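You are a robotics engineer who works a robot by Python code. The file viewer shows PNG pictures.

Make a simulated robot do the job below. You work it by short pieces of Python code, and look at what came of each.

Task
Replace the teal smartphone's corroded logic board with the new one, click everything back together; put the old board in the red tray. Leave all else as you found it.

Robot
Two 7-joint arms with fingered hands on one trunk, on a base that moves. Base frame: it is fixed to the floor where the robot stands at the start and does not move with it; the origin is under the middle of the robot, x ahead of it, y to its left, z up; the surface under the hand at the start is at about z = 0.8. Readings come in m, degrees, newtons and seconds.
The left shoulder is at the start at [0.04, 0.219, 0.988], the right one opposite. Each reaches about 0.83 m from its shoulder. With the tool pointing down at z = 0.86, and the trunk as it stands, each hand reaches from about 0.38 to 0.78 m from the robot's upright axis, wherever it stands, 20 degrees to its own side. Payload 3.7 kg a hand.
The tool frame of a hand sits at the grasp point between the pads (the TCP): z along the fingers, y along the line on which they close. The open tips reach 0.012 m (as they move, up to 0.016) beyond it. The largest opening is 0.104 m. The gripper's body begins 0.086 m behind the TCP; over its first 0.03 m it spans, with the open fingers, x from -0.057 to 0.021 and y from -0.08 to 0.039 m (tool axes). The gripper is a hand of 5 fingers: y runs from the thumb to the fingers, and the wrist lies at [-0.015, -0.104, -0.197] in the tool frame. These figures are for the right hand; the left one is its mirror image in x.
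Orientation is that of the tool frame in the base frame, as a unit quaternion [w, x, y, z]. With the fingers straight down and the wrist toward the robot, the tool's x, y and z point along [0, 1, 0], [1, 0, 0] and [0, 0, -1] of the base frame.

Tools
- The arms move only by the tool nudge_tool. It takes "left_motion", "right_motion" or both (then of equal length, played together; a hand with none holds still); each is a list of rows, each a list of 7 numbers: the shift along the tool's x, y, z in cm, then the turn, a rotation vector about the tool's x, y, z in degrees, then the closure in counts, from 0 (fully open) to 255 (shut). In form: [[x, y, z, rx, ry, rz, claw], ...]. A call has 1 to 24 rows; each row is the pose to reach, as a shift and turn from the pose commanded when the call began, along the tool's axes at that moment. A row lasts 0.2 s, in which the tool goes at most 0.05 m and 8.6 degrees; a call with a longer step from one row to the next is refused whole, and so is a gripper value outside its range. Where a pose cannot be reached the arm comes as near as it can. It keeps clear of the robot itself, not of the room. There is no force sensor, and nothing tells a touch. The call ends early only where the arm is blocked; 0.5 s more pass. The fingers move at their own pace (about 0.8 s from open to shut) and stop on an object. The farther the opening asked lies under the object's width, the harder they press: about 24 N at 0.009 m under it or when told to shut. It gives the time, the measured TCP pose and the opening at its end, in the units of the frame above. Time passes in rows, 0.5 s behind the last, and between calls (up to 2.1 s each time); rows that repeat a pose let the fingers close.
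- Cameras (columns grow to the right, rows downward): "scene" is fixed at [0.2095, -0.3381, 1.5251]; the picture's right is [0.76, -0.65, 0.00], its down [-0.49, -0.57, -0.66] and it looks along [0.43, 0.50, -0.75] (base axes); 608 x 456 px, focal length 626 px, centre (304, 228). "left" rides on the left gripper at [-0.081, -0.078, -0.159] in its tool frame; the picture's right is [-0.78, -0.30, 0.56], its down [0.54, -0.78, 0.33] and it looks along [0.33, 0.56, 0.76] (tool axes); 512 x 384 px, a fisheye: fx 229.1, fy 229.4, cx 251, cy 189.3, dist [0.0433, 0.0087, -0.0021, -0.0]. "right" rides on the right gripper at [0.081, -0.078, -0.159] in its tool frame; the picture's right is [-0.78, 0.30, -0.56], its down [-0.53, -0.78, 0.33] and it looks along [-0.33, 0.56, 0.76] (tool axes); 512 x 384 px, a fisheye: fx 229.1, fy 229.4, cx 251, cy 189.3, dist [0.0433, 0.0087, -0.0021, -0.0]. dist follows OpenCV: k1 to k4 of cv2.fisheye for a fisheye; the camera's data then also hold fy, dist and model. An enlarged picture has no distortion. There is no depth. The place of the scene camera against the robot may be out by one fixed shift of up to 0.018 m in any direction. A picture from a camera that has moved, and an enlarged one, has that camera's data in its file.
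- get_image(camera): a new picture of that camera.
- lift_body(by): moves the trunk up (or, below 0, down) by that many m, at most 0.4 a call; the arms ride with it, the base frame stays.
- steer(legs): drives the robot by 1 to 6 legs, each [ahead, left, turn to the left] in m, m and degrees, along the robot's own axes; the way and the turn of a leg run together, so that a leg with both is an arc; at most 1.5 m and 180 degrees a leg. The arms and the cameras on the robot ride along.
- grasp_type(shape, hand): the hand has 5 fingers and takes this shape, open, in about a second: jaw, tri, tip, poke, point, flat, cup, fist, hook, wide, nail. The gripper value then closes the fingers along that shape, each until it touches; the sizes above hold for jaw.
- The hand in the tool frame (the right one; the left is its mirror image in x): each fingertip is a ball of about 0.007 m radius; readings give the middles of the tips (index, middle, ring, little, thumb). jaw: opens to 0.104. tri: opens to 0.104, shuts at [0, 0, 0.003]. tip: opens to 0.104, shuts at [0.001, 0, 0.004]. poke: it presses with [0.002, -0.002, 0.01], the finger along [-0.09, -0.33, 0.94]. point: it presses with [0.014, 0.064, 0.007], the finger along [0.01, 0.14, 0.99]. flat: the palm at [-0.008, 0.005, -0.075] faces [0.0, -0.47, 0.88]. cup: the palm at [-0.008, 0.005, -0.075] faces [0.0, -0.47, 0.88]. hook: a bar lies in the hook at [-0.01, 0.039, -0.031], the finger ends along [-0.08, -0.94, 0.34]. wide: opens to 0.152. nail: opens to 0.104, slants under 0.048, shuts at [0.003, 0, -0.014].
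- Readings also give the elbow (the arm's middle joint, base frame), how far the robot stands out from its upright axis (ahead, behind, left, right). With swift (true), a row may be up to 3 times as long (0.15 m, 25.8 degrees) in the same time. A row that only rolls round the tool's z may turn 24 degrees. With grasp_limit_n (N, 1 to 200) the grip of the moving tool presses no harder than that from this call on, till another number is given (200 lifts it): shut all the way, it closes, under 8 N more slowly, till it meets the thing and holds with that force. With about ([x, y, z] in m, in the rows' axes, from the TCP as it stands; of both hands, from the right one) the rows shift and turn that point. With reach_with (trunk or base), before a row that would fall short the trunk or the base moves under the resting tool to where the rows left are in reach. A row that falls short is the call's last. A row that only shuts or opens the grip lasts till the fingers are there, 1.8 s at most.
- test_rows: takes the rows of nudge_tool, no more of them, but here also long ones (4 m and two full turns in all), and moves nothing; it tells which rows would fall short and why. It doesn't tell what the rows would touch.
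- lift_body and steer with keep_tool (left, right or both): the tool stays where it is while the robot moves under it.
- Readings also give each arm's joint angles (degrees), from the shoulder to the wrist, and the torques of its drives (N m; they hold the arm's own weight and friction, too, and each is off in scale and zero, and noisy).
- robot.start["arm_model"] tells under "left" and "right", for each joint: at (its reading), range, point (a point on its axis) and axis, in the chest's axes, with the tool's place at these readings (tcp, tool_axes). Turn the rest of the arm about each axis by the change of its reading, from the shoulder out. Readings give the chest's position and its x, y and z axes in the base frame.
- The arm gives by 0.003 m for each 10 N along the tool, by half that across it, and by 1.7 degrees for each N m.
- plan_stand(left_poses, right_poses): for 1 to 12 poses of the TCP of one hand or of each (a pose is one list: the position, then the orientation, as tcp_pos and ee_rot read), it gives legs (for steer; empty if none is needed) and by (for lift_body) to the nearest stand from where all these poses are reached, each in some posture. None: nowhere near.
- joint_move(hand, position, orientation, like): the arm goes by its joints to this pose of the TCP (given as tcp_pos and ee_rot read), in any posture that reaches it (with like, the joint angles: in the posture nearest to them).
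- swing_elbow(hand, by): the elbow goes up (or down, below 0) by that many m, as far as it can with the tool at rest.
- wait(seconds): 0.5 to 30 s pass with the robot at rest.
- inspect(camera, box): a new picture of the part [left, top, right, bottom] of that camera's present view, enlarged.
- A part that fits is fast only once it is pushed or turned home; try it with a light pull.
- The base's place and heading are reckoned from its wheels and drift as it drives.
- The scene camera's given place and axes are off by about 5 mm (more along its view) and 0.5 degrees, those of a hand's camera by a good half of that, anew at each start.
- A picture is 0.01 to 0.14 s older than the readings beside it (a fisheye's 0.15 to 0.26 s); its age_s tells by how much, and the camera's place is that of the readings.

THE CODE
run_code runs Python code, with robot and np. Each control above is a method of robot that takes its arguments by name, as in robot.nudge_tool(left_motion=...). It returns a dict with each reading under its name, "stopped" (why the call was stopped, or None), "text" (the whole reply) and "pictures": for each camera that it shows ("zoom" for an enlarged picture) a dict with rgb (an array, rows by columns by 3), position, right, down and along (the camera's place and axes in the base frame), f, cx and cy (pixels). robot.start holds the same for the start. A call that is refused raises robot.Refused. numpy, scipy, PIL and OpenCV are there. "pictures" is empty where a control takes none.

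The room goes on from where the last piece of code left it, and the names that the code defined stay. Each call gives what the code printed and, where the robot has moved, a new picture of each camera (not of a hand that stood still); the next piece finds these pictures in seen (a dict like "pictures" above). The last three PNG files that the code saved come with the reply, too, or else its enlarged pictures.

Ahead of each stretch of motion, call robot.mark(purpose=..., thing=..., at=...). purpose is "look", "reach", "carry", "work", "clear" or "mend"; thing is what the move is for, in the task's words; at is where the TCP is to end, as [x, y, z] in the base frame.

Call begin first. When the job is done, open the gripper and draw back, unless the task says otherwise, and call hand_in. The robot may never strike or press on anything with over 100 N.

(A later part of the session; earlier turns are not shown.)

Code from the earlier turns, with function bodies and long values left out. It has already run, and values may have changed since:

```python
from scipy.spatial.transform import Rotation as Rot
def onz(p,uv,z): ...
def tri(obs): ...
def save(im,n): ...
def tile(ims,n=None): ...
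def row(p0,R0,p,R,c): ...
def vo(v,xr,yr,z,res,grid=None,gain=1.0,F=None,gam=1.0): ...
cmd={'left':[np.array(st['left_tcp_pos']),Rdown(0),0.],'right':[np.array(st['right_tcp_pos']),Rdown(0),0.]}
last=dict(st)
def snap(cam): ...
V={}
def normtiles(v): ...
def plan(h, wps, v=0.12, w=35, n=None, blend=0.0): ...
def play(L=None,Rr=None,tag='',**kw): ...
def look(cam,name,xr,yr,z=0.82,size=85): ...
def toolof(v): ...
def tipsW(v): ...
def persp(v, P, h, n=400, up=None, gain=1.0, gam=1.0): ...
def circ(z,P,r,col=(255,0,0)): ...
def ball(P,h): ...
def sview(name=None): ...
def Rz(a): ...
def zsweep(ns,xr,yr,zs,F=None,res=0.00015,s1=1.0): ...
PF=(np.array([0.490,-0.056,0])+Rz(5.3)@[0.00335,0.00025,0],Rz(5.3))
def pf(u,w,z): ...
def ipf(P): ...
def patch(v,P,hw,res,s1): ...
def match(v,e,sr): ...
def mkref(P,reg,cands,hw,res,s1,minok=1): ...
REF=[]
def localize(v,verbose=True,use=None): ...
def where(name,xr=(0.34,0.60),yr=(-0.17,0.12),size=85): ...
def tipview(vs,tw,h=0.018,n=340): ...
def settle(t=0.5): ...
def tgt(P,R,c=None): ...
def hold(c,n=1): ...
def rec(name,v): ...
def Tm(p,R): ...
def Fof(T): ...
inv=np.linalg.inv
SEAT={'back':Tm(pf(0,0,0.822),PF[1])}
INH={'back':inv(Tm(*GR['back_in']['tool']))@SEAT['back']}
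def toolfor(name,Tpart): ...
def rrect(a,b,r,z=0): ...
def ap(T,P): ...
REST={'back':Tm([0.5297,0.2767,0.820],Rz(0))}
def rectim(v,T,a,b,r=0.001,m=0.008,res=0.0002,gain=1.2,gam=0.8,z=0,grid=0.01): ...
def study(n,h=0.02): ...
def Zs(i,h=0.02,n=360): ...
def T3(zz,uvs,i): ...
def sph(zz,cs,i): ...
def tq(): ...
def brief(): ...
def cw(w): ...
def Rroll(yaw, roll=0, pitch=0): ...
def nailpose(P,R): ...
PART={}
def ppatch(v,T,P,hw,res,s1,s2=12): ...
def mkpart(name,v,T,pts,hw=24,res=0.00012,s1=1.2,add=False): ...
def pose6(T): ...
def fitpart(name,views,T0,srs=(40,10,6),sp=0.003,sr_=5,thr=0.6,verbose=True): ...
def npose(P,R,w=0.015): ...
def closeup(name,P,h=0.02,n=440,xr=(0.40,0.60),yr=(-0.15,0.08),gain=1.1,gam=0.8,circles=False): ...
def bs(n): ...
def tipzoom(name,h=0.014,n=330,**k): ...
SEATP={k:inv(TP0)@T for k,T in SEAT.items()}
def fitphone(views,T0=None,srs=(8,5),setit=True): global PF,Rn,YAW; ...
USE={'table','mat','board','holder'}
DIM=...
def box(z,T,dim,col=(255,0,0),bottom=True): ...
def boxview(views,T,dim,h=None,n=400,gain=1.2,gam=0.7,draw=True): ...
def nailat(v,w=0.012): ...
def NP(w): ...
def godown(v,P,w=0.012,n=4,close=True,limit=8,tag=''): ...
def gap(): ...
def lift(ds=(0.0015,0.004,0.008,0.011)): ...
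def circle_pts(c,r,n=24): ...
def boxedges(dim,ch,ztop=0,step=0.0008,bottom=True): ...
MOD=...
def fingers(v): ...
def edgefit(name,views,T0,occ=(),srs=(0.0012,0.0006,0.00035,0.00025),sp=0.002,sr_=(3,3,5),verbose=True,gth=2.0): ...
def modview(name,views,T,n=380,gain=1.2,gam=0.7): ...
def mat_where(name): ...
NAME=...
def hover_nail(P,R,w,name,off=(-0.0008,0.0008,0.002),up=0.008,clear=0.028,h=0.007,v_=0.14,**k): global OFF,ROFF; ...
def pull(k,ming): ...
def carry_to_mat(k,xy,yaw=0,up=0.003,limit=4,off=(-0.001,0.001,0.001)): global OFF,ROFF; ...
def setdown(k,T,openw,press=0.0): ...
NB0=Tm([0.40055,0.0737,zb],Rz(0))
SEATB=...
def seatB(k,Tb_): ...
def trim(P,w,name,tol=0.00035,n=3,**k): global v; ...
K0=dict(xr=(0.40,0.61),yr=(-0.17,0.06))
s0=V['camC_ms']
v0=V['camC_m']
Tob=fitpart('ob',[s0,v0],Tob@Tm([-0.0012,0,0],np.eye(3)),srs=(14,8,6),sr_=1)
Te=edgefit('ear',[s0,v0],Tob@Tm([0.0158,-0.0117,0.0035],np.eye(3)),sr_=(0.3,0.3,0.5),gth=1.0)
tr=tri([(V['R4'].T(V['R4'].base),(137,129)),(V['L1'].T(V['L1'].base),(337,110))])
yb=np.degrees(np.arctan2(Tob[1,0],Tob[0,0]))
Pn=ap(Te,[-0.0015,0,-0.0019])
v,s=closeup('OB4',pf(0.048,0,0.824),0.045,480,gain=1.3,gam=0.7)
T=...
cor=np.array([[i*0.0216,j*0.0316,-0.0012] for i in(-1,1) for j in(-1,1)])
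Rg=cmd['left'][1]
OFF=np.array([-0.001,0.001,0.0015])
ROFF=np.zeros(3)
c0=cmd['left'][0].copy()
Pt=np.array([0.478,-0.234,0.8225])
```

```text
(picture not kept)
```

```python
import inspect as _ins
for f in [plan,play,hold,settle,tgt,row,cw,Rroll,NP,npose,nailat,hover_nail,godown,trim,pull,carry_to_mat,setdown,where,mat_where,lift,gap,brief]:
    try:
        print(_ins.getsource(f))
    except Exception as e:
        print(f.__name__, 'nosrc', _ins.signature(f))
print(cmd['left'], OFF, ROFF)
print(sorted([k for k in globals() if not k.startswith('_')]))
```

```text
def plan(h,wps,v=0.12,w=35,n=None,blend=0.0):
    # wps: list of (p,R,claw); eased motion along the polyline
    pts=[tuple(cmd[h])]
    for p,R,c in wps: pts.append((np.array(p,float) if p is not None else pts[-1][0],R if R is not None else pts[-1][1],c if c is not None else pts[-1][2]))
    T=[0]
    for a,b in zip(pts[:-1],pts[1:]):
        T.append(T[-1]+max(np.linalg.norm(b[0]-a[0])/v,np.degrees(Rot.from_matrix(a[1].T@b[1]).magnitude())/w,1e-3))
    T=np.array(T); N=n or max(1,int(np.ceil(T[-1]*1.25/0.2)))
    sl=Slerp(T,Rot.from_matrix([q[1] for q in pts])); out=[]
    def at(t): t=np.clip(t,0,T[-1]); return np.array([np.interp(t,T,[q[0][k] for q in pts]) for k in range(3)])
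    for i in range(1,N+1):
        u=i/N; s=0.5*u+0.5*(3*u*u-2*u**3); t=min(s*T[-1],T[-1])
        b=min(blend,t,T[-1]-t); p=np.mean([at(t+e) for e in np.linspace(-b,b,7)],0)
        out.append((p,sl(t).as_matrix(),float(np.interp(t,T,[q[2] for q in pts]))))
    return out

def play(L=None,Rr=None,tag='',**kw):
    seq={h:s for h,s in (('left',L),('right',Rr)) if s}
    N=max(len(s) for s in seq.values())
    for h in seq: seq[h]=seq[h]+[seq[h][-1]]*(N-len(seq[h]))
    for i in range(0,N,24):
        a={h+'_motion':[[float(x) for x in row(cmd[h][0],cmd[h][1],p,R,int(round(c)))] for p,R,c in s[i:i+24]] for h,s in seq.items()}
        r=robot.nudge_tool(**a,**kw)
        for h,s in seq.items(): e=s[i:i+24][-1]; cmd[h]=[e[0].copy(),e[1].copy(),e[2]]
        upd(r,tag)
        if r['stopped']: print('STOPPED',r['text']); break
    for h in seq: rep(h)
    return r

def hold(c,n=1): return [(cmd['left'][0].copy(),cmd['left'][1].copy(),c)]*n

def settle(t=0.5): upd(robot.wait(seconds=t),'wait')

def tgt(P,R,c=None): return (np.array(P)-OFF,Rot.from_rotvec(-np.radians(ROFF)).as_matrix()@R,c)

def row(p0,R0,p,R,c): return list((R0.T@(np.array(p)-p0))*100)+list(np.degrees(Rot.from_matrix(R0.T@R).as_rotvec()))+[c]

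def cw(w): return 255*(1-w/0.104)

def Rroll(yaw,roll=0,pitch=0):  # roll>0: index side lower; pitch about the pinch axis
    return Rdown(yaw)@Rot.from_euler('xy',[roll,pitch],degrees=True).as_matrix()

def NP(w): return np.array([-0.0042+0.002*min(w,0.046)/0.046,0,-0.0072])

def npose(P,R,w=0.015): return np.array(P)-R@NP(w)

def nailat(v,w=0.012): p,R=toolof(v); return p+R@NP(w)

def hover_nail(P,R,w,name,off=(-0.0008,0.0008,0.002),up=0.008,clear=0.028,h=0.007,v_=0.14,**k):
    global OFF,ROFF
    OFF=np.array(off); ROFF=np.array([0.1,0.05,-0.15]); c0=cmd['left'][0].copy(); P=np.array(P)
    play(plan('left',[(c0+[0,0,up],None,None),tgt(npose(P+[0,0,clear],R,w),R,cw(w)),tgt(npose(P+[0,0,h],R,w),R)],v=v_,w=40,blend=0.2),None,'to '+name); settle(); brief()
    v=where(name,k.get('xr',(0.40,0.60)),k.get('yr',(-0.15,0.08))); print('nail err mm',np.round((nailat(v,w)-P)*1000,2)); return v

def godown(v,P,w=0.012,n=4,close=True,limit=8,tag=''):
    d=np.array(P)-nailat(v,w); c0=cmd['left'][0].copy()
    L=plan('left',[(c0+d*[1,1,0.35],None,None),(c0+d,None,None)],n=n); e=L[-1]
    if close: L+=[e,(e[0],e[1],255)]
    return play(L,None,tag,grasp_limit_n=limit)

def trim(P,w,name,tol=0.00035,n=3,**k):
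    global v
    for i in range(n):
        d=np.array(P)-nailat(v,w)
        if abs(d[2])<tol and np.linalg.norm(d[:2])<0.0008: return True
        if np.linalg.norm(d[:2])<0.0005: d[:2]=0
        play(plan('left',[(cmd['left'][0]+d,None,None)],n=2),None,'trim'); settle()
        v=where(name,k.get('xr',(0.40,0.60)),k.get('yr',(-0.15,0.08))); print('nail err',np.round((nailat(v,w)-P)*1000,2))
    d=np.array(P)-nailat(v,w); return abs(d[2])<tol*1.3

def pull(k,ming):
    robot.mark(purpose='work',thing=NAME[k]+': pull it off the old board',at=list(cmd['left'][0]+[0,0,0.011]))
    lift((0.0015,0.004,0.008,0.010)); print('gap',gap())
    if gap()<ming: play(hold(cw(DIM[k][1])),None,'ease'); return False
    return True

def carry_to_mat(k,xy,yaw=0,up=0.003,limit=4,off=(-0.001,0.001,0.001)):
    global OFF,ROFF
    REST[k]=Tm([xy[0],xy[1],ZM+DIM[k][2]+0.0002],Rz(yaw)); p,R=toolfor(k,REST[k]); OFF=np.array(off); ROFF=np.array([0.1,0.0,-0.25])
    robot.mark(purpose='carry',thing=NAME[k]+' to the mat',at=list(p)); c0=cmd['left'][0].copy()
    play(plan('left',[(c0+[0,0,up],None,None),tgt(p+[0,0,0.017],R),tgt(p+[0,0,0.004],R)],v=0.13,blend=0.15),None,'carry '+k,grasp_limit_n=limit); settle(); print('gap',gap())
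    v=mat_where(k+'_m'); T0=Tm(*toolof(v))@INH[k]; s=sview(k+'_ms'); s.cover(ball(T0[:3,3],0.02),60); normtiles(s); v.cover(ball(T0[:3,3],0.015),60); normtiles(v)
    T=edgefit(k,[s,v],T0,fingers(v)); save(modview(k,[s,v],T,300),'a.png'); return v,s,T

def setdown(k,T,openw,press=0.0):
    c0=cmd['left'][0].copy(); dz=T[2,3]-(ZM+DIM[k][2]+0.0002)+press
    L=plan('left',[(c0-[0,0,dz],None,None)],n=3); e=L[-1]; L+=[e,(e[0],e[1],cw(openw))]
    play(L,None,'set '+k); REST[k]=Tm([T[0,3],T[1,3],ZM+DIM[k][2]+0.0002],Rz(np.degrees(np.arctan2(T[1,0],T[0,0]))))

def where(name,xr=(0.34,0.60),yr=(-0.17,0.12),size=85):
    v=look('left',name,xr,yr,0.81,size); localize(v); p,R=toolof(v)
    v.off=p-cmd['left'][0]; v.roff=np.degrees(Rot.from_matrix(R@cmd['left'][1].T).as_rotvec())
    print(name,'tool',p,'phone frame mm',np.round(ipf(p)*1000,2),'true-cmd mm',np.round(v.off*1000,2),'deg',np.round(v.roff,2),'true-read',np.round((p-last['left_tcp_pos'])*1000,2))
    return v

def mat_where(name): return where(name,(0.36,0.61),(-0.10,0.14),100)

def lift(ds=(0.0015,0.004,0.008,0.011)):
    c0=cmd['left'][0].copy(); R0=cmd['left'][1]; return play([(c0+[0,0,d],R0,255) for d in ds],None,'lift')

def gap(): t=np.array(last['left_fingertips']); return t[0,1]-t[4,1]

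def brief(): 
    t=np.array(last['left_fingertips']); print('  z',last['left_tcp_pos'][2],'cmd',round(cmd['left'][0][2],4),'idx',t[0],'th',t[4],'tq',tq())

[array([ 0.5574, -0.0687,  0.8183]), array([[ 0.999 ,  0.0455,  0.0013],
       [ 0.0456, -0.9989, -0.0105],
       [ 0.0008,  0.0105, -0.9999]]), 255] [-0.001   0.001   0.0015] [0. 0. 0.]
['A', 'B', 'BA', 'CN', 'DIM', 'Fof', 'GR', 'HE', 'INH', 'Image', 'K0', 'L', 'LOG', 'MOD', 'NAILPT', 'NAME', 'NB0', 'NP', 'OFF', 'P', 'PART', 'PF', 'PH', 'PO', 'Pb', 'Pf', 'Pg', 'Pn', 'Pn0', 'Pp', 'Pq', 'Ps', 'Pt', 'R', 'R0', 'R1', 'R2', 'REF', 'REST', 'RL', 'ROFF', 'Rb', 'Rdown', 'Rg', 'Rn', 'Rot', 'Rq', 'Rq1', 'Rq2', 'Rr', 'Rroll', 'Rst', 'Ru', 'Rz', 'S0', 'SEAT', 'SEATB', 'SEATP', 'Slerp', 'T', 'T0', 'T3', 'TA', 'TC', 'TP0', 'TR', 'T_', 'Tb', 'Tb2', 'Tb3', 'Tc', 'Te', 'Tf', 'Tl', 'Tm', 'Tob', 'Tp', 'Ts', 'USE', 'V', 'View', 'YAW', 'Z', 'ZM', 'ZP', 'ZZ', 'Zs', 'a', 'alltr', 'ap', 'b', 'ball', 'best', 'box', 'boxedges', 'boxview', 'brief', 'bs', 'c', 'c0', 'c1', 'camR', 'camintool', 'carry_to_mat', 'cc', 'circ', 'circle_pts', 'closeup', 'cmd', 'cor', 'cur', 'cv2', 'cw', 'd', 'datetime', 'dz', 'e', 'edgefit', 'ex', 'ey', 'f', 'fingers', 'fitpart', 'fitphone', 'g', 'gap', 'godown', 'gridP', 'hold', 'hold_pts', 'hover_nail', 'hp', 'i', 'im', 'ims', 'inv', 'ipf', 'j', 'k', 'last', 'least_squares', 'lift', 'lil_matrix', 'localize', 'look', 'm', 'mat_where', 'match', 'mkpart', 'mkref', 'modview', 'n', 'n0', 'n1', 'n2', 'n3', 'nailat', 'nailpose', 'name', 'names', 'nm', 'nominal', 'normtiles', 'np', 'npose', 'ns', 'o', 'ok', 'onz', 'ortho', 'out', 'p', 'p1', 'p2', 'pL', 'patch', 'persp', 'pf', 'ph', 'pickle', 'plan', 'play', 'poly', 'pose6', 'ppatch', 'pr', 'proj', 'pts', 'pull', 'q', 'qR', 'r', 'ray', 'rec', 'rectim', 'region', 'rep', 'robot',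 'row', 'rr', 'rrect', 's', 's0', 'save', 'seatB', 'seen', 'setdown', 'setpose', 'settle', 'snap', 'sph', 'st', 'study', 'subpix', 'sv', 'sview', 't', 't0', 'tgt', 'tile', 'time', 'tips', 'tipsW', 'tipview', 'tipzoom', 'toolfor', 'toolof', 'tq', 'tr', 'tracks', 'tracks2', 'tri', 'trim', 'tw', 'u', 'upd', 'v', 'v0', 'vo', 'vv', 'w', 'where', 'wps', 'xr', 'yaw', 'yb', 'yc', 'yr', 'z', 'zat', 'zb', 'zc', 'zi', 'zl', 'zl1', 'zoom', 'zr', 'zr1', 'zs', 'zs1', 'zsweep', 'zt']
at 263 s; pictures: none, as the robot has not moved
```

```python
np.set_printoptions(precision=4,suppress=True,linewidth=160)
print('DIM',DIM); print('NAME',NAME); print('USE',USE); print('REF',list(REF.keys()))
print('SEATB',SEATB); print('SEATP',SEATP)
for k in REST: print('REST',k,pose6(REST[k]))
for k in SEAT: print('SEAT',k,pose6(SEAT[k]))
for k in INH: print('INH',k,pose6(INH[k]))
print('NB0',NB0); print('PF',PF); print(list(V.keys())); print(list(PART.keys())); print(K0)
print({k:last[k] for k in last if k not in('text','pictures')})
```

```text
DIM {'camA': (0.0126, 0.0126, 0.0044), 'camB': (0.0097, 0.0097, 0.0037), 'camC': (0.0082, 0.0082, 0.003), 'shA': (0.0158, 0.0218, 0.0022), 'shB': (0.0159, 0.0099, 0.0022), 'camBf': (0.0097, 0.0097, 0.0037), 'board': (0.0433, 0.0633, 0.0012), 'ear': (0.011, 0.0062, 0.0035)}
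NAME {'camA': 'black main camera', 'camB': 'silver camera', 'camC': 'small white camera', 'shA': 'large shield', 'shB': 'copper shield'}
USE {'mat', 'holder', 'board', 'table'}
Traceback (most recent call last):
  File "code109", line 2, in <module>
    print('DIM',DIM); print('NAME',NAME); print('USE',USE); print('REF',list(REF.keys()))
                                                                             ^^^^^^^^
AttributeError: 'list' object has no attribute 'keys'
at 263 s; pictures: none, as the robot has not moved
```

```python
print('SEATB',SEATB); print('SEATP',{k:np.round(SEATP[k][:3,3]*1000,2) for k in SEATP})
for k in REST: print('REST',k,pose6(REST[k]))
for k in SEAT: print('SEAT',k,pose6(SEAT[k]))
for k in INH: print('INH',k,np.round(INH[k][:3,3]*1000,2),np.round(np.degrees(Rot.from_matrix(INH[k][:3,:3]).as_rotvec()),1))
print('NB0',NB0); print('PF',PF); print(list(V.keys())); print(list(PART.keys())); print(K0)
print({k:last[k] for k in last if k not in('text','pictures')})
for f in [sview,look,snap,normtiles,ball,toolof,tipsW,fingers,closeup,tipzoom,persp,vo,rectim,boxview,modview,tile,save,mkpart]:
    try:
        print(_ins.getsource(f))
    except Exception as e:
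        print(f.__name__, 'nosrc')
```

```text
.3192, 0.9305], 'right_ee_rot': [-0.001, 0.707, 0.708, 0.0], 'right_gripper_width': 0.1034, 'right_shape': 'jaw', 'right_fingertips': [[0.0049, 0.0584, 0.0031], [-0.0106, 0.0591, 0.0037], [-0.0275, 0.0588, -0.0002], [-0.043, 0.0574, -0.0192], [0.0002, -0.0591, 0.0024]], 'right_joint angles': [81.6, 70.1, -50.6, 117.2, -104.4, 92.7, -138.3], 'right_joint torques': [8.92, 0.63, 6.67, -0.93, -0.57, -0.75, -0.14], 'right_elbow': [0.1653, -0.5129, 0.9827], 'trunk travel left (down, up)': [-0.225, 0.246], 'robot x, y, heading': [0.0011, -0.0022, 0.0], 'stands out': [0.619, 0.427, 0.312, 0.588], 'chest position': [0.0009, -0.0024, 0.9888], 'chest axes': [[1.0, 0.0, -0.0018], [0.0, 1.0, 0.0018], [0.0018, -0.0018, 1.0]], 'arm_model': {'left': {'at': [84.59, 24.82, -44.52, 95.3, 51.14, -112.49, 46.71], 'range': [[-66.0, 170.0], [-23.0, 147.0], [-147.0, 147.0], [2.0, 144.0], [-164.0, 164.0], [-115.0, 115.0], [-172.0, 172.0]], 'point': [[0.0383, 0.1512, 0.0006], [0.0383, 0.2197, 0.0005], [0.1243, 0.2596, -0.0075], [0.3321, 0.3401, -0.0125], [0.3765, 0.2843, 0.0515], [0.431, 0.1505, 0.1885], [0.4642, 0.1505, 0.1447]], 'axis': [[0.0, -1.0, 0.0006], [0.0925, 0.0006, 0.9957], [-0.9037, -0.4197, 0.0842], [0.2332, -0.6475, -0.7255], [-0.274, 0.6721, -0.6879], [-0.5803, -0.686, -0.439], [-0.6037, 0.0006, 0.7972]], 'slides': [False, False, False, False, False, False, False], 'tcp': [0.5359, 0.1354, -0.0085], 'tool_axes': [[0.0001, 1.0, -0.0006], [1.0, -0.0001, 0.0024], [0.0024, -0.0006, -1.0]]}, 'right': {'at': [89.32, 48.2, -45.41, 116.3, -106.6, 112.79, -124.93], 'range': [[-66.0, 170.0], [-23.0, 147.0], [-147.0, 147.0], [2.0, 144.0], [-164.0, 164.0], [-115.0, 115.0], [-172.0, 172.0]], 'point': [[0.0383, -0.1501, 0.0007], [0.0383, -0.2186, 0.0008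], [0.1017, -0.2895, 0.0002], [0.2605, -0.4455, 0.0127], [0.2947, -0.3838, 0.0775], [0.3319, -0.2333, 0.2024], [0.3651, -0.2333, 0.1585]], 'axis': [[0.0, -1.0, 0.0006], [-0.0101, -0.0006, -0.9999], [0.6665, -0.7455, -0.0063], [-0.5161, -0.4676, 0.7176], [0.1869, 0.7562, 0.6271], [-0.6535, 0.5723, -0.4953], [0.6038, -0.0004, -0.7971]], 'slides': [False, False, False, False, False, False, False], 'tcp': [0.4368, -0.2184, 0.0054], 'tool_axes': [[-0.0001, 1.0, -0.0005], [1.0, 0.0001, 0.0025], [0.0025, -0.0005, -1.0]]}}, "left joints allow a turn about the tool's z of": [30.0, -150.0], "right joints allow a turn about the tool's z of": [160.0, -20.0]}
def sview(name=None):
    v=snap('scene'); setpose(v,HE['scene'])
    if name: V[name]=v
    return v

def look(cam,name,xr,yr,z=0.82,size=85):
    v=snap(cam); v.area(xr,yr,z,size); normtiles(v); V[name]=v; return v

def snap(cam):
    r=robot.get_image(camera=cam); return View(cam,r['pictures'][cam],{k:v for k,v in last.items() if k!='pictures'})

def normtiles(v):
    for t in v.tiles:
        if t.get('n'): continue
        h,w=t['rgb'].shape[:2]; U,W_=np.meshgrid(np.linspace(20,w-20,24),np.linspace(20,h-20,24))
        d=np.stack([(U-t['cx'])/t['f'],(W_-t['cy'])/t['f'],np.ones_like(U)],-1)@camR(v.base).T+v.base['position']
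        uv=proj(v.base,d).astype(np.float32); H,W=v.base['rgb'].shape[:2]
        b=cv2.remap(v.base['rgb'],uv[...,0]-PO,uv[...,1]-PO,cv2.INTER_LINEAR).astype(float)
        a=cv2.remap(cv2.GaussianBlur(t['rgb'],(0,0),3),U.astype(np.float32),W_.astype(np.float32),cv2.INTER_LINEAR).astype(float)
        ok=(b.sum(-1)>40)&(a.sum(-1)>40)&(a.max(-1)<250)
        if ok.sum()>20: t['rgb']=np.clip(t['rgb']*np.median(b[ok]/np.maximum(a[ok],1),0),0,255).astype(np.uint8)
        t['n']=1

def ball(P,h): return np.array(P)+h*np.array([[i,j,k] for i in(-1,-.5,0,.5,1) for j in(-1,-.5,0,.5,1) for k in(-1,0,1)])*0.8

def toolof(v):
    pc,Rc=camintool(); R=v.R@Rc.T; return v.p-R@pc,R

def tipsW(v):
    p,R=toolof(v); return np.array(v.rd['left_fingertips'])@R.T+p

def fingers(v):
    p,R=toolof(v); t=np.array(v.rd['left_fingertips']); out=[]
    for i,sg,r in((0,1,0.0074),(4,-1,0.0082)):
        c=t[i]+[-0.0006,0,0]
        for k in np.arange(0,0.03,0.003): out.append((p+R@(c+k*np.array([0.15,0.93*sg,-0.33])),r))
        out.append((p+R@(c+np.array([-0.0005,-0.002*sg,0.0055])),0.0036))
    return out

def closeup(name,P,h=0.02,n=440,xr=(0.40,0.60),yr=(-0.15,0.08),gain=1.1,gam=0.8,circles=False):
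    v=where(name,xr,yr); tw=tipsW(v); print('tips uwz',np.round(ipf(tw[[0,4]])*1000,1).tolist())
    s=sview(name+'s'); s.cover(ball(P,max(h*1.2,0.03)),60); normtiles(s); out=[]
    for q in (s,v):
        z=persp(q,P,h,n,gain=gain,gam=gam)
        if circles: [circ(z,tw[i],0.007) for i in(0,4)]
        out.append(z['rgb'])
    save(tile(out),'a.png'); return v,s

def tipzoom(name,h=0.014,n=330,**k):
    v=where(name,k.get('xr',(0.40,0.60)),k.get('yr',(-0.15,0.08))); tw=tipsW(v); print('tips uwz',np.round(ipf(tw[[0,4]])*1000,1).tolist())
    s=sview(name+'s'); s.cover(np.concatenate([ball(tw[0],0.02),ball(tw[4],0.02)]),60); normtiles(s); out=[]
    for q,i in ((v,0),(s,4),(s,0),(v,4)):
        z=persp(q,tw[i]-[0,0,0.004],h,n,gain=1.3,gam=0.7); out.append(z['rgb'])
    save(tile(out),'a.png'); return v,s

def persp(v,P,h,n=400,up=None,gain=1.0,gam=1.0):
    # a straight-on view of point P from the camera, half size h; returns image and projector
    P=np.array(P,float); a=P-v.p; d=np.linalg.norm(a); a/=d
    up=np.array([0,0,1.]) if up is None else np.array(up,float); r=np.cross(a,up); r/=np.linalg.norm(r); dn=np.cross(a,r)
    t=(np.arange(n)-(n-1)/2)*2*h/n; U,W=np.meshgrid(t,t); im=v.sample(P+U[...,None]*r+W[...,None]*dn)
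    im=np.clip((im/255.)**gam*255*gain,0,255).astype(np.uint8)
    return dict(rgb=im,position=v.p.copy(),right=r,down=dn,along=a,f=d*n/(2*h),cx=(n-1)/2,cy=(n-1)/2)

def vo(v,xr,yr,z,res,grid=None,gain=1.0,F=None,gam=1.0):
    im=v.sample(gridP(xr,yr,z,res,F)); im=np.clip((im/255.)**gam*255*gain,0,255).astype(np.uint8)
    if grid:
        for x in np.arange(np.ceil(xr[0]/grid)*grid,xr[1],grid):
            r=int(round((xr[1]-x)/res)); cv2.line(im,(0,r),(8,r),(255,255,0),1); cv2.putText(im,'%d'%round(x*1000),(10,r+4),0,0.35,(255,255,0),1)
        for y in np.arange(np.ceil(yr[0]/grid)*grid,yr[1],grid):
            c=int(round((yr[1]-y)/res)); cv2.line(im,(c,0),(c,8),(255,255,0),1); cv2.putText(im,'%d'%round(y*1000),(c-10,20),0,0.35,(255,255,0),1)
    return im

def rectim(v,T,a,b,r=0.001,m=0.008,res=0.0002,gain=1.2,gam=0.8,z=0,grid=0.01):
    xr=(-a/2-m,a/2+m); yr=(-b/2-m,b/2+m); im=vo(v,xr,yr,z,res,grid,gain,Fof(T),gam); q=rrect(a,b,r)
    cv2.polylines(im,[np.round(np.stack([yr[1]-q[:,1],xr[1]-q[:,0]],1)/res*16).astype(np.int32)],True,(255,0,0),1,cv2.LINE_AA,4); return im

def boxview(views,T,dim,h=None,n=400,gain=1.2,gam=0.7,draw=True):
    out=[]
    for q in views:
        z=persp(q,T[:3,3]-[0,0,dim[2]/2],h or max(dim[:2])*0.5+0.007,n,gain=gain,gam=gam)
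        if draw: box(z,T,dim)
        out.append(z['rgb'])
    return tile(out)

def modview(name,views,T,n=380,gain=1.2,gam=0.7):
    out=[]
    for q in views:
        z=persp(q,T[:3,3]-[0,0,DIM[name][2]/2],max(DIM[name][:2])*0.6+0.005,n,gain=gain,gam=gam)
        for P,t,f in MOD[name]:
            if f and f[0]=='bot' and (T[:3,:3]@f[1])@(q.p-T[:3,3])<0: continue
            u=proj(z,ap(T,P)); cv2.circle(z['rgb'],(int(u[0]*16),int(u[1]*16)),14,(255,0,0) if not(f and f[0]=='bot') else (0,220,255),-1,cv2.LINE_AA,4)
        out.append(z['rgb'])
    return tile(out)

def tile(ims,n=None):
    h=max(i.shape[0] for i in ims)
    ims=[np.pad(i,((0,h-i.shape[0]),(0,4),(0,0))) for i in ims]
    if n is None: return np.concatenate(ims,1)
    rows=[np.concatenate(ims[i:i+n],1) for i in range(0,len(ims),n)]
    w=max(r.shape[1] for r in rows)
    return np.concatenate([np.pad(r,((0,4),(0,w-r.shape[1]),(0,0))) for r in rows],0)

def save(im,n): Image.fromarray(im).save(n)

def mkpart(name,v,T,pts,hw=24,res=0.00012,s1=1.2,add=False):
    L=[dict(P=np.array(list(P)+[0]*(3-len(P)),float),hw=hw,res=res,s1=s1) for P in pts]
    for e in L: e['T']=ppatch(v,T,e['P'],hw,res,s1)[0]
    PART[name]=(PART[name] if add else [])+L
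at 263 s; pictures: none, as the robot has not moved
```

```python
print('SEATB',SEATB); print('SEATP',{k:np.round(SEATP[k][:3,3]*1000,2) for k in SEATP})
for k in REST: print('REST',k,pose6(REST[k]))
for k in SEAT: print('SEAT',k,pose6(SEAT[k]))
for k in INH: print('INH',k,np.round(INH[k][:3,3]*1000,2),np.round(np.degrees(Rot.from_matrix(INH[k][:3,:3]).as_rotvec()),1))
print('NB0',pose6(NB0)); print(list(V.keys())); print(list(PART.keys())); print(K0)
print([k for k in last]); print(last['left_joint angles'])
s=sview('pre_tray'); save(s.base['rgb'],'a.png')
v=snap('left'); save(v.base['rgb'],'b.png')
```

```text
SEATB {'camA': (0.01084, 0.021), 'camB': (-0.00904, 0.021), 'camC': (0.01525, 0.00013), 'shA': (-0.00113, -0.00281), 'shB': (0.00678, -0.02318)}
SEATP {'back': array([  0.,   0., 822.]), 'bracket': array([ 50. ,   0. , 820.3]), 'flex': array([-10.1,   3.8, 819.1]), 'batt': array([-10. ,   0.3, 818.4]), 'camA': array([ 60.7,  21.5, 819.9]), 'camB': array([ 41.3 ,  21.55, 819.2 ]), 'camC': array([ 65.3,   0.5, 818.5]), 'shA': array([ 49.15,  -2.4 , 817.7 ]), 'shB': array([ 57.1, -22.8, 817.7]), 'board': array([ 50.18,   0.1 , 815.5 ])}
REST back uwz [ 71.63 332.53 820.6 ]  base [0.5297 0.2769 0.8206]  rot(deg; base) [0. 0. 0.]
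REST bracket uwz [  2.28 241.8  817.75]  base [0.4703 0.1794 0.8178]  rot(deg; base) [-0.03 -0.23 -0.02]
REST flex uwz [ 79.65 169.46 816.29]  base [0.5549 0.1156 0.8163]  rot(deg; base) [ 0.06  0.25 -0.08]
REST batt uwz [101.03 231.07 816.81]  base [0.5697 0.1791 0.8168]  rot(deg; base) [0.05 0.05 0.17]
REST camB uwz [-63.07 231.93 809.79]  base [0.4064 0.1626 0.8098]  rot(deg; base) [-0.17 -0.04 -3.44]
REST camA uwz [-29.78 132.97 810.52]  base [0.4499 0.0677 0.8105]  rot(deg; base) [ 0.    0.   -1.06]
REST shA uwz [  6.94 129.8  808.32]  base [0.4868 0.0685 0.8083]  rot(deg; base) [0.   0.   0.01]
REST camC uwz [ 74.69 116.69 809.12]  base [0.5555 0.0626 0.8091]  rot(deg; base) [ 0.    0.   -7.27]
SEAT back uwz [  0.   0. 822.]  base [ 0.4936 -0.0613  0.822 ]  rot(deg; base) [0.   0.   6.06]
SEAT bracket uwz [ 50.   -0.  820.3]  base [ 0.5433 -0.0561  0.8203]  rot(deg; base) [0.   0.   6.06]
SEAT flex uwz [-10.1   3.8 819.1]  base [ 0.4831 -0.0586  0.8191]  rot(deg; base) [0.   0.   6.06]
SEAT batt uwz [-10.    0.3 818.4]  base [ 0.4836 -0.0621  0.8184]  rot(deg; base) [0.   0.   6.06]
SEAT camA uwz [ 60.7  21.5 819.9]  base [ 0.5517 -0.0335  0.8199]  rot(deg; base) [0.   0.   6.06]
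SEAT camB uwz [ 41.3   21.55 819.2 ]  base [ 0.5324 -0.0355  0.8192]  rot(deg; base) [0.   0.   6.06]
SEAT camC uwz [ 65.3   0.5 818.5]  base [ 0.5585 -0.0539  0.8185]  rot(deg; base) [0.   0.   6.06]
SEAT shA uwz [ 49.15  -2.4  817.7 ]  base [ 0.5427 -0.0585  0.8177]  rot(deg; base) [0.   0.   6.06]
SEAT shB uwz [ 57.1 -22.8 817.7]  base [ 0.5528 -0.078   0.8177]  rot(deg; base) [0.   0.   6.06]
SEAT board uwz [ 50.18   0.1  815.5 ]  base [ 0.5435 -0.0559  0.8155]  rot(deg; base) [0.   0.   6.06]
INH back [-0.49  0.1   0.43] [179.8   0.4   0.1]
INH bracket [-0.67  2.42  3.1 ] [-177.3   -0.1    2.9]
INH flex [-44.67  -0.67  -7.51] [179.8  -2.1  -2.6]
INH batt [-0.79  0.04 -3.43] [-179.3    1.2   12.6]
INH camB [-4.21 -1.09 -9.02] [176.8  -6.4  -1.9]
INH camBf [-5.   -0.27 -9.26] [-114.6 -115.5   21.9]
INH camA [-3.14 -0.49 -9.49] [-178.2    0.5   -0.4]
INH shB [-3.5  -0.35 -9.09] [-127.3 -127.    -0.5]
INH shA [-3.36  0.11 -8.16] [-178.4    0.    -0.7]
INH camC [-4.96 -1.48 -8.99] [-126.4 -126.1   -3.2]
INH ob [-16.35 -14.48  -2.64] [172.8   7.2  -5. ]
NB0 uwz [-78.26 144.11 814.13]  base [0.4006 0.0737 0.8141]  rot(deg; base) [0. 0. 0.]
['left0', 'right0', 'scene0', 'L1', 'R1', 'S1', 'L2', 'S2', 'L3', 'L3b', 'L3c', 'L4', 'S3', 'L5', 'S4', 'R2', 'S5', 'L6', 'S6', 'L7', 'S7', 'N1', 'N1s', 'N1r', 'N2', 'N2s', 'N2r', 'N3', 'N3s', 'N3r', 'S8', 'N4', 'N4s', 'N4r', 'N5', 'N6', 'N6s', 'N7', 'N7s', 'N7r', 'N8', 'N8s', 'N9', 'N9s', 'R3', 'N10s', 'N10', 'F1', 'F1s', 'F2', 'F2s', 'F3', 'F3s', 'F4', 'F4s', 'F5', 'F5s', 'F6', 'F6s', 'F7', 'F7s', 'F8', 'F8s', 'F9', 'F9s', 'B1', 'B1s', 'B2', 'B2s', 'B3', 'B3s', 'B4', 'B4s', 'B5', 'B5s', 'B6', 'B6s', 'B7', 'B7s', 'B8', 'B8s', 'B9', 'B9s', 'B10', 'B10s', 'B11', 'B11s', 'B12', 'B12s', 'CB1', 'CB1s', 'CB2', 'CB2s', 'CB3', 'CB3s', 'camB_m',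 'camB_ms', 'SS1', 'R4', 'SS2', 'LL2', 'Q1', 'Q1s', 'Q2', 'Q2s', 'Q3', 'Q3s', 'Q4', 'Q4s', 'Q5', 'Q5s', 'CA1', 'CA2', 'CA2s', 'camA_m', 'camA_ms', 'SB1', 'SB1s', 'SB2', 'SB2s', 'SB3', 'SB3s', 'O1', 'O1s', 'SA1', 'SA2', 'SA2s', 'SA3', 'SA4', 'SA4s', 'SA5s', 'shA_m', 'shA_ms', 'CC1', 'CC2', 'CC3', 'CC4', 'CC4s', 'camC_m', 'camC_ms', 'OB1', 'OB1s', 'OB2', 'OB4', 'OB4s']
['bracket', 'flex', 'batt', 'phone', 'ob']
{'xr': (0.4, 0.61), 'yr': (-0.17, 0.06)}
['stopped', 'text', 'time_s', 'left_tcp_pos', 'left_ee_rot', 'left_gripper_width', 'left_shape', 'left_fingertips', 'left_joint angles', 'left_joint torques', 'left_elbow', 'right_tcp_pos', 'right_ee_rot', 'right_gripper_width', 'right_shape', 'right_fingertips', 'right_joint angles', 'right_joint torques', 'right_elbow', 'trunk travel left (down, up)', 'robot x, y, heading', 'stands out', 'chest position', 'chest axes', 'pictures', 'arm_model', "left joints allow a turn about the tool's z of", "right joints allow a turn about the tool's z of"]
[80.8, 6.2, -64.3, 57.7, 92.7, -76.1, -40.6]
at 263 s; pictures: a.png, b.png
```

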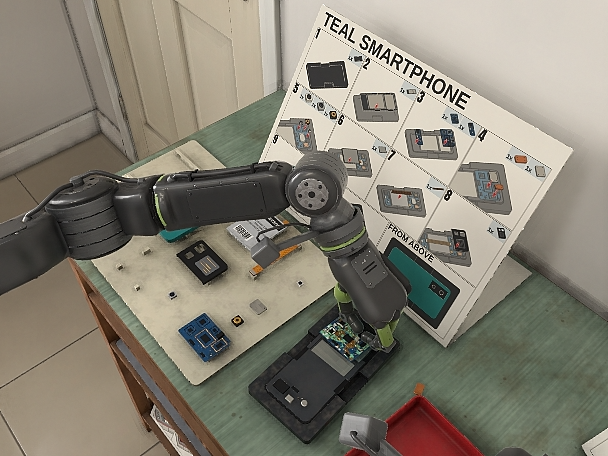

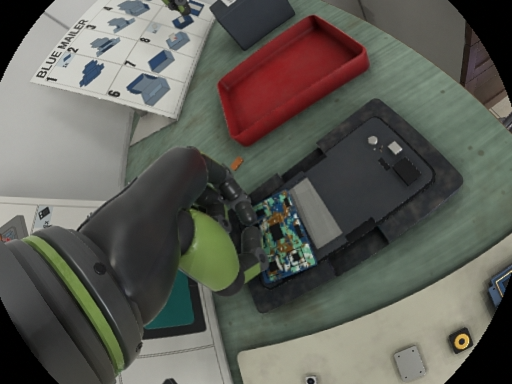

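```python
robot.mark(purpose='carry',thing='old logic board to the red tray',at=[0.480,-0.234,0.80])
c0=cmd['left'][0].copy()
L=plan('left',[(c0+[0,0,0.022],None,None),(c0+[-0.015,-0.04,0.036],None,None)],v=0.07,blend=0.2)
play(L,None,'carry ob',grasp_limit_n=5); settle(); print('gap',gap())
v=where('OB5',(0.40,0.60),(-0.20,0.04)); s=sview('OB5s'); P=nailat(v); print('nail',P)
s.cover(ball(P+[-0.015,0.012,0],0.05),80); normtiles(s)
save(tile([persp(q,P+[-0.012,0.010,-0.005],0.055,500,gain=1.1,gam=0.8)['rgb'] for q in (s,v)]),'a.png')
```

```text
left t 264.1 tcp [ 0.5416 -0.1078  0.8567] err mm [-0.8  0.9  2.4] rot err [ 0.03 -0.05  0.14] w 0.0006 stopped None
gap 0.0167
loc left {'mat': (23, [-0.02, 0.0]), 'holder': (34, [-0.02, -0.04]), 'board': (3, [-0.11, -0.03]), 'table': (62, [0.01, 0.01])} med 0.13
OB5 tool [ 0.5414 -0.1069  0.8572] phone frame mm [ 42.73 -50.39 857.25] true-cmd mm [-1.04  1.8   2.93] deg [-0.01 -0.07 -0.03] true-read [-0.4   0.37  0.85]
nail [ 0.5377 -0.107   0.8644]
at 265 s; pictures: scene, left, a.png
```

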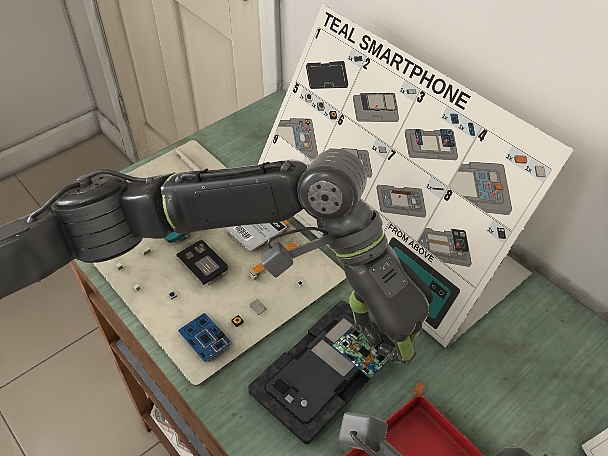

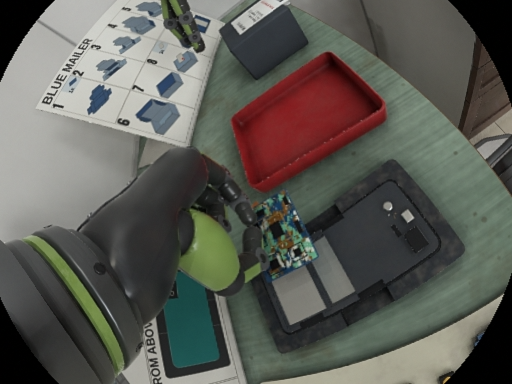

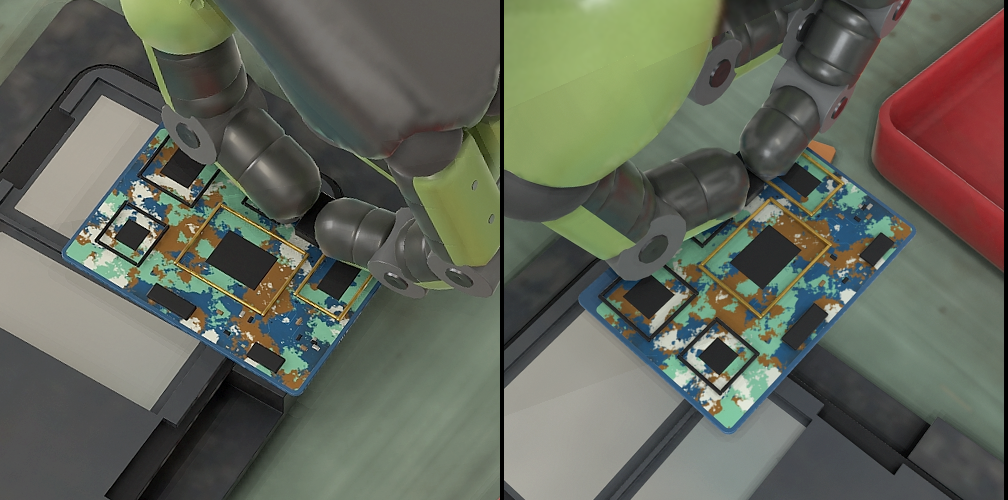

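```python
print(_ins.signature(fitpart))
T0=Tm(*toolof(v))@INH['ob']
Tob=fitpart('ob',[s,v],T0)
cor=ap(Tob,np.array([[i*0.02165,j*0.03165,-0.0012] for i in(-1,1) for j in(-1,1)])); print(cor, 'rel nail',cor-P)
save(boxview([s,v],Tob,DIM['board'],n=450),'a.png')
```

```text
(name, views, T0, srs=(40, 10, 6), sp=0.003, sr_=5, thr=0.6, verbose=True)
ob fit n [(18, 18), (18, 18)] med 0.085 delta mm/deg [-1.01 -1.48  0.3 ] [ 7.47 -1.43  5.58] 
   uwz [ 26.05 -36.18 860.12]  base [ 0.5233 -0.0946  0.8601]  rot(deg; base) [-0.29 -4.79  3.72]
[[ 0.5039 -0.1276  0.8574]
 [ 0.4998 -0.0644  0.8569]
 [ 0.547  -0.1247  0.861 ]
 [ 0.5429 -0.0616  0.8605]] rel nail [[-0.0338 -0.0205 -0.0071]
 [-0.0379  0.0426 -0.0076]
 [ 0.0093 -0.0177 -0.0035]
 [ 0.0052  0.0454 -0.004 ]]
at 265 s; pictures: a.png
```

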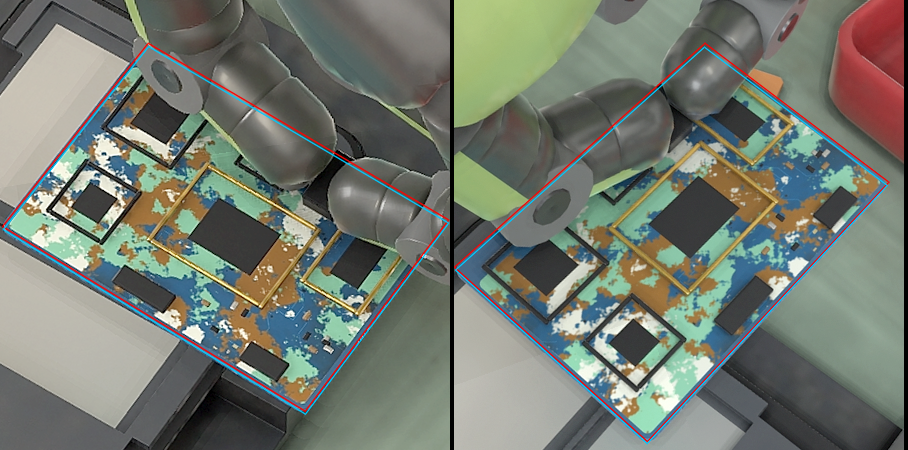

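```python
OFF=np.array([-0.001,0.001,0.002]); ROFF=np.array([0,0,0.])
R=cmd['left'][1].copy(); Pt=np.array([0.478,-0.231,0.8095])
L=plan('left',[tgt(npose(Pt+[0.004,0.012,0.05],R),R),tgt(npose(Pt+[0,0,0.028],R),R),tgt(npose(Pt,R),R)],v=0.11,blend=0.15)
t=robot.test_rows(left_motion=[[float(x) for x in row(cmd['left'][0],cmd['left'][1],p,R_,255)] for p,R_,c in L]); print(t['text'][:300])
play(L,None,'carry ob',grasp_limit_n=5); settle(); print('gap',gap())
v=where('OB6',(0.40,0.62),(-0.30,-0.04)); s=sview('OB6s'); P=nailat(v); print('nail',P)
s.cover(ball(P+[-0.015,0.012,0],0.05),80); normtiles(s)
save(tile([persp(q,P+[-0.012,0.010,-0.005],0.07,500,gain=1.1,gam=0.8)['rgb'] for q in (s,v)]),'a.png')
```

```text
every row is in reach
left fingertips at the last pose, as now bent (base frame): [[0.478, -0.238, 0.814], [0.49, -0.227, 0.858], [0.506, -0.224, 0.865], [0.518, -0.222, 0.87], [0.478, -0.221, 0.816]]
left t 267.3 tcp [ 0.4802 -0.2305  0.8014] err mm [-2.4  1.4  1.1] rot err [ 0.03 -0.05  0.14] w 0.0006 stopped None
gap 0.0167
loc left {'holder': (12, [0.03, -0.0]), 'table': (55, [-0.01, -0.01])} med 0.131
OB6 tool [ 0.481  -0.2309  0.802 ] phone frame mm [ -30.39 -167.28  802.03] true-cmd mm [-1.53  1.03  1.73] deg [ 0.02 -0.14 -0.02] true-read [1.73 1.01 2.13]
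nail [ 0.4773 -0.231   0.8092]
at 268 s; pictures: scene, left, a.png
```

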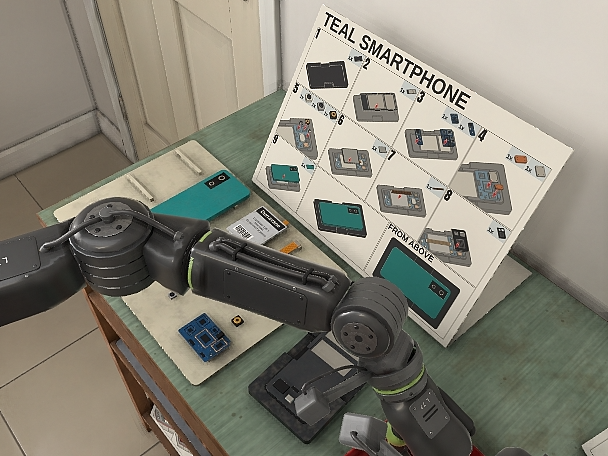

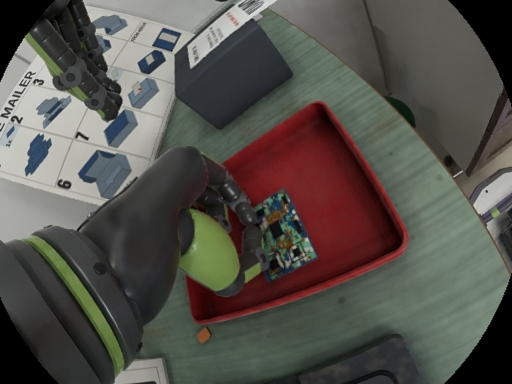

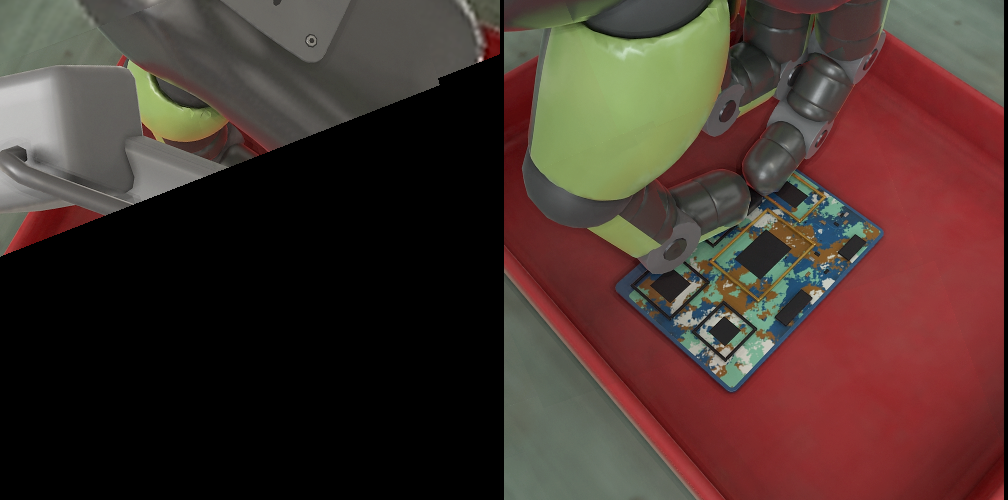

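```python
Tob2=fitpart('ob',[v],Tm(*toolof(v))@inv(Tm(*toolof(V['OB5'])))@Tob)
print(ap(Tob2,np.array([[i*0.02165,j*0.03165,-0.0012] for i in(-1,1) for j in(-1,1)])))
z=robot.inspect(camera='scene',box=[250,30,560,290]); save(z['pictures']['zoom']['rgb'],'a.png')
Ps=np.array([0.5637,-0.1593,0.8033]); v.cover(ball(Ps,0.02),50); normtiles(v)
save(tile([persp(q,Ps,0.016,400,gain=1.2,gam=0.8)['rgb'] for q in (V['OB4s'],V['OB4'],v)]),'b.png')
print(MOD.keys(), len(MOD['shB']))
```

```text
ob fit n [(18, 18)] med 0.015 delta mm/deg [-0.1   0.39  1.56] [ 0.34  4.   -0.62] 
   uwz [ -47.29 -152.67  806.43]  base [ 0.4627 -0.2181  0.8064]  rot(deg; base) [-0.02 -0.85  3.11]
[[ 0.4428 -0.2509  0.8049]
 [ 0.4394 -0.1877  0.8049]
 [ 0.486  -0.2486  0.8056]
 [ 0.4826 -0.1854  0.8055]]
dict_keys(['camB', 'camA', 'camC', 'shA', 'shB', 'camBf', 'ear']) 132
at 268 s; pictures: a.png, b.png
```

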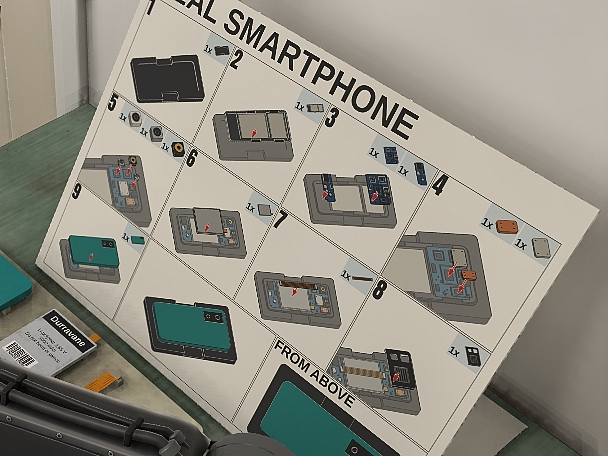

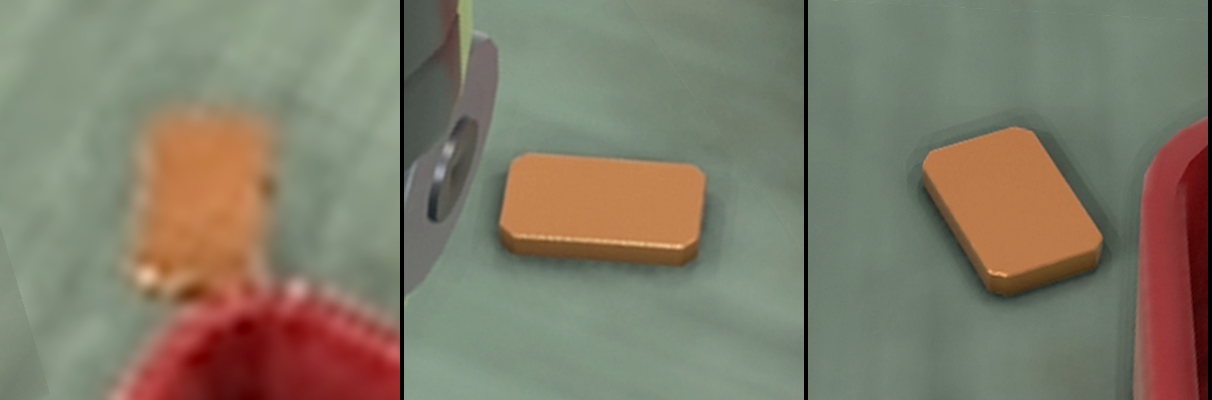

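```python
MOD['shBf']=boxedges(DIM['shB'],0.0012); DIM['shBf']=DIM['shB']
Ts=edgefit('shBf',[V['OB4'],v],Tm(Ps,Rz(22)),[],sp=0.002)
save(modview('shBf',[V['OB4'],v],Ts,380),'b.png')
sv=V['OB5s']
im1=vo(sv,(0.28,0.66),(-0.32,0.36),0.806,0.0006,0.05); im2=vo(V['pre_tray'],(0.28,0.66),(-0.32,0.36),0.806,0.0006,0.05)
save(im1,'a.png')
```

```text
shBf edges [(61, 69), (64, 78)] delta [ 0.08 -0.34 -0.25] [-0.3  -0.58  0.44] 
   uwz [  59.54 -105.12  803.05]  base [ 0.5639 -0.1596  0.803 ]  rot(deg; base) [-0.19 -0.63 22.44]
at 268 s; pictures: b.png, a.png
```

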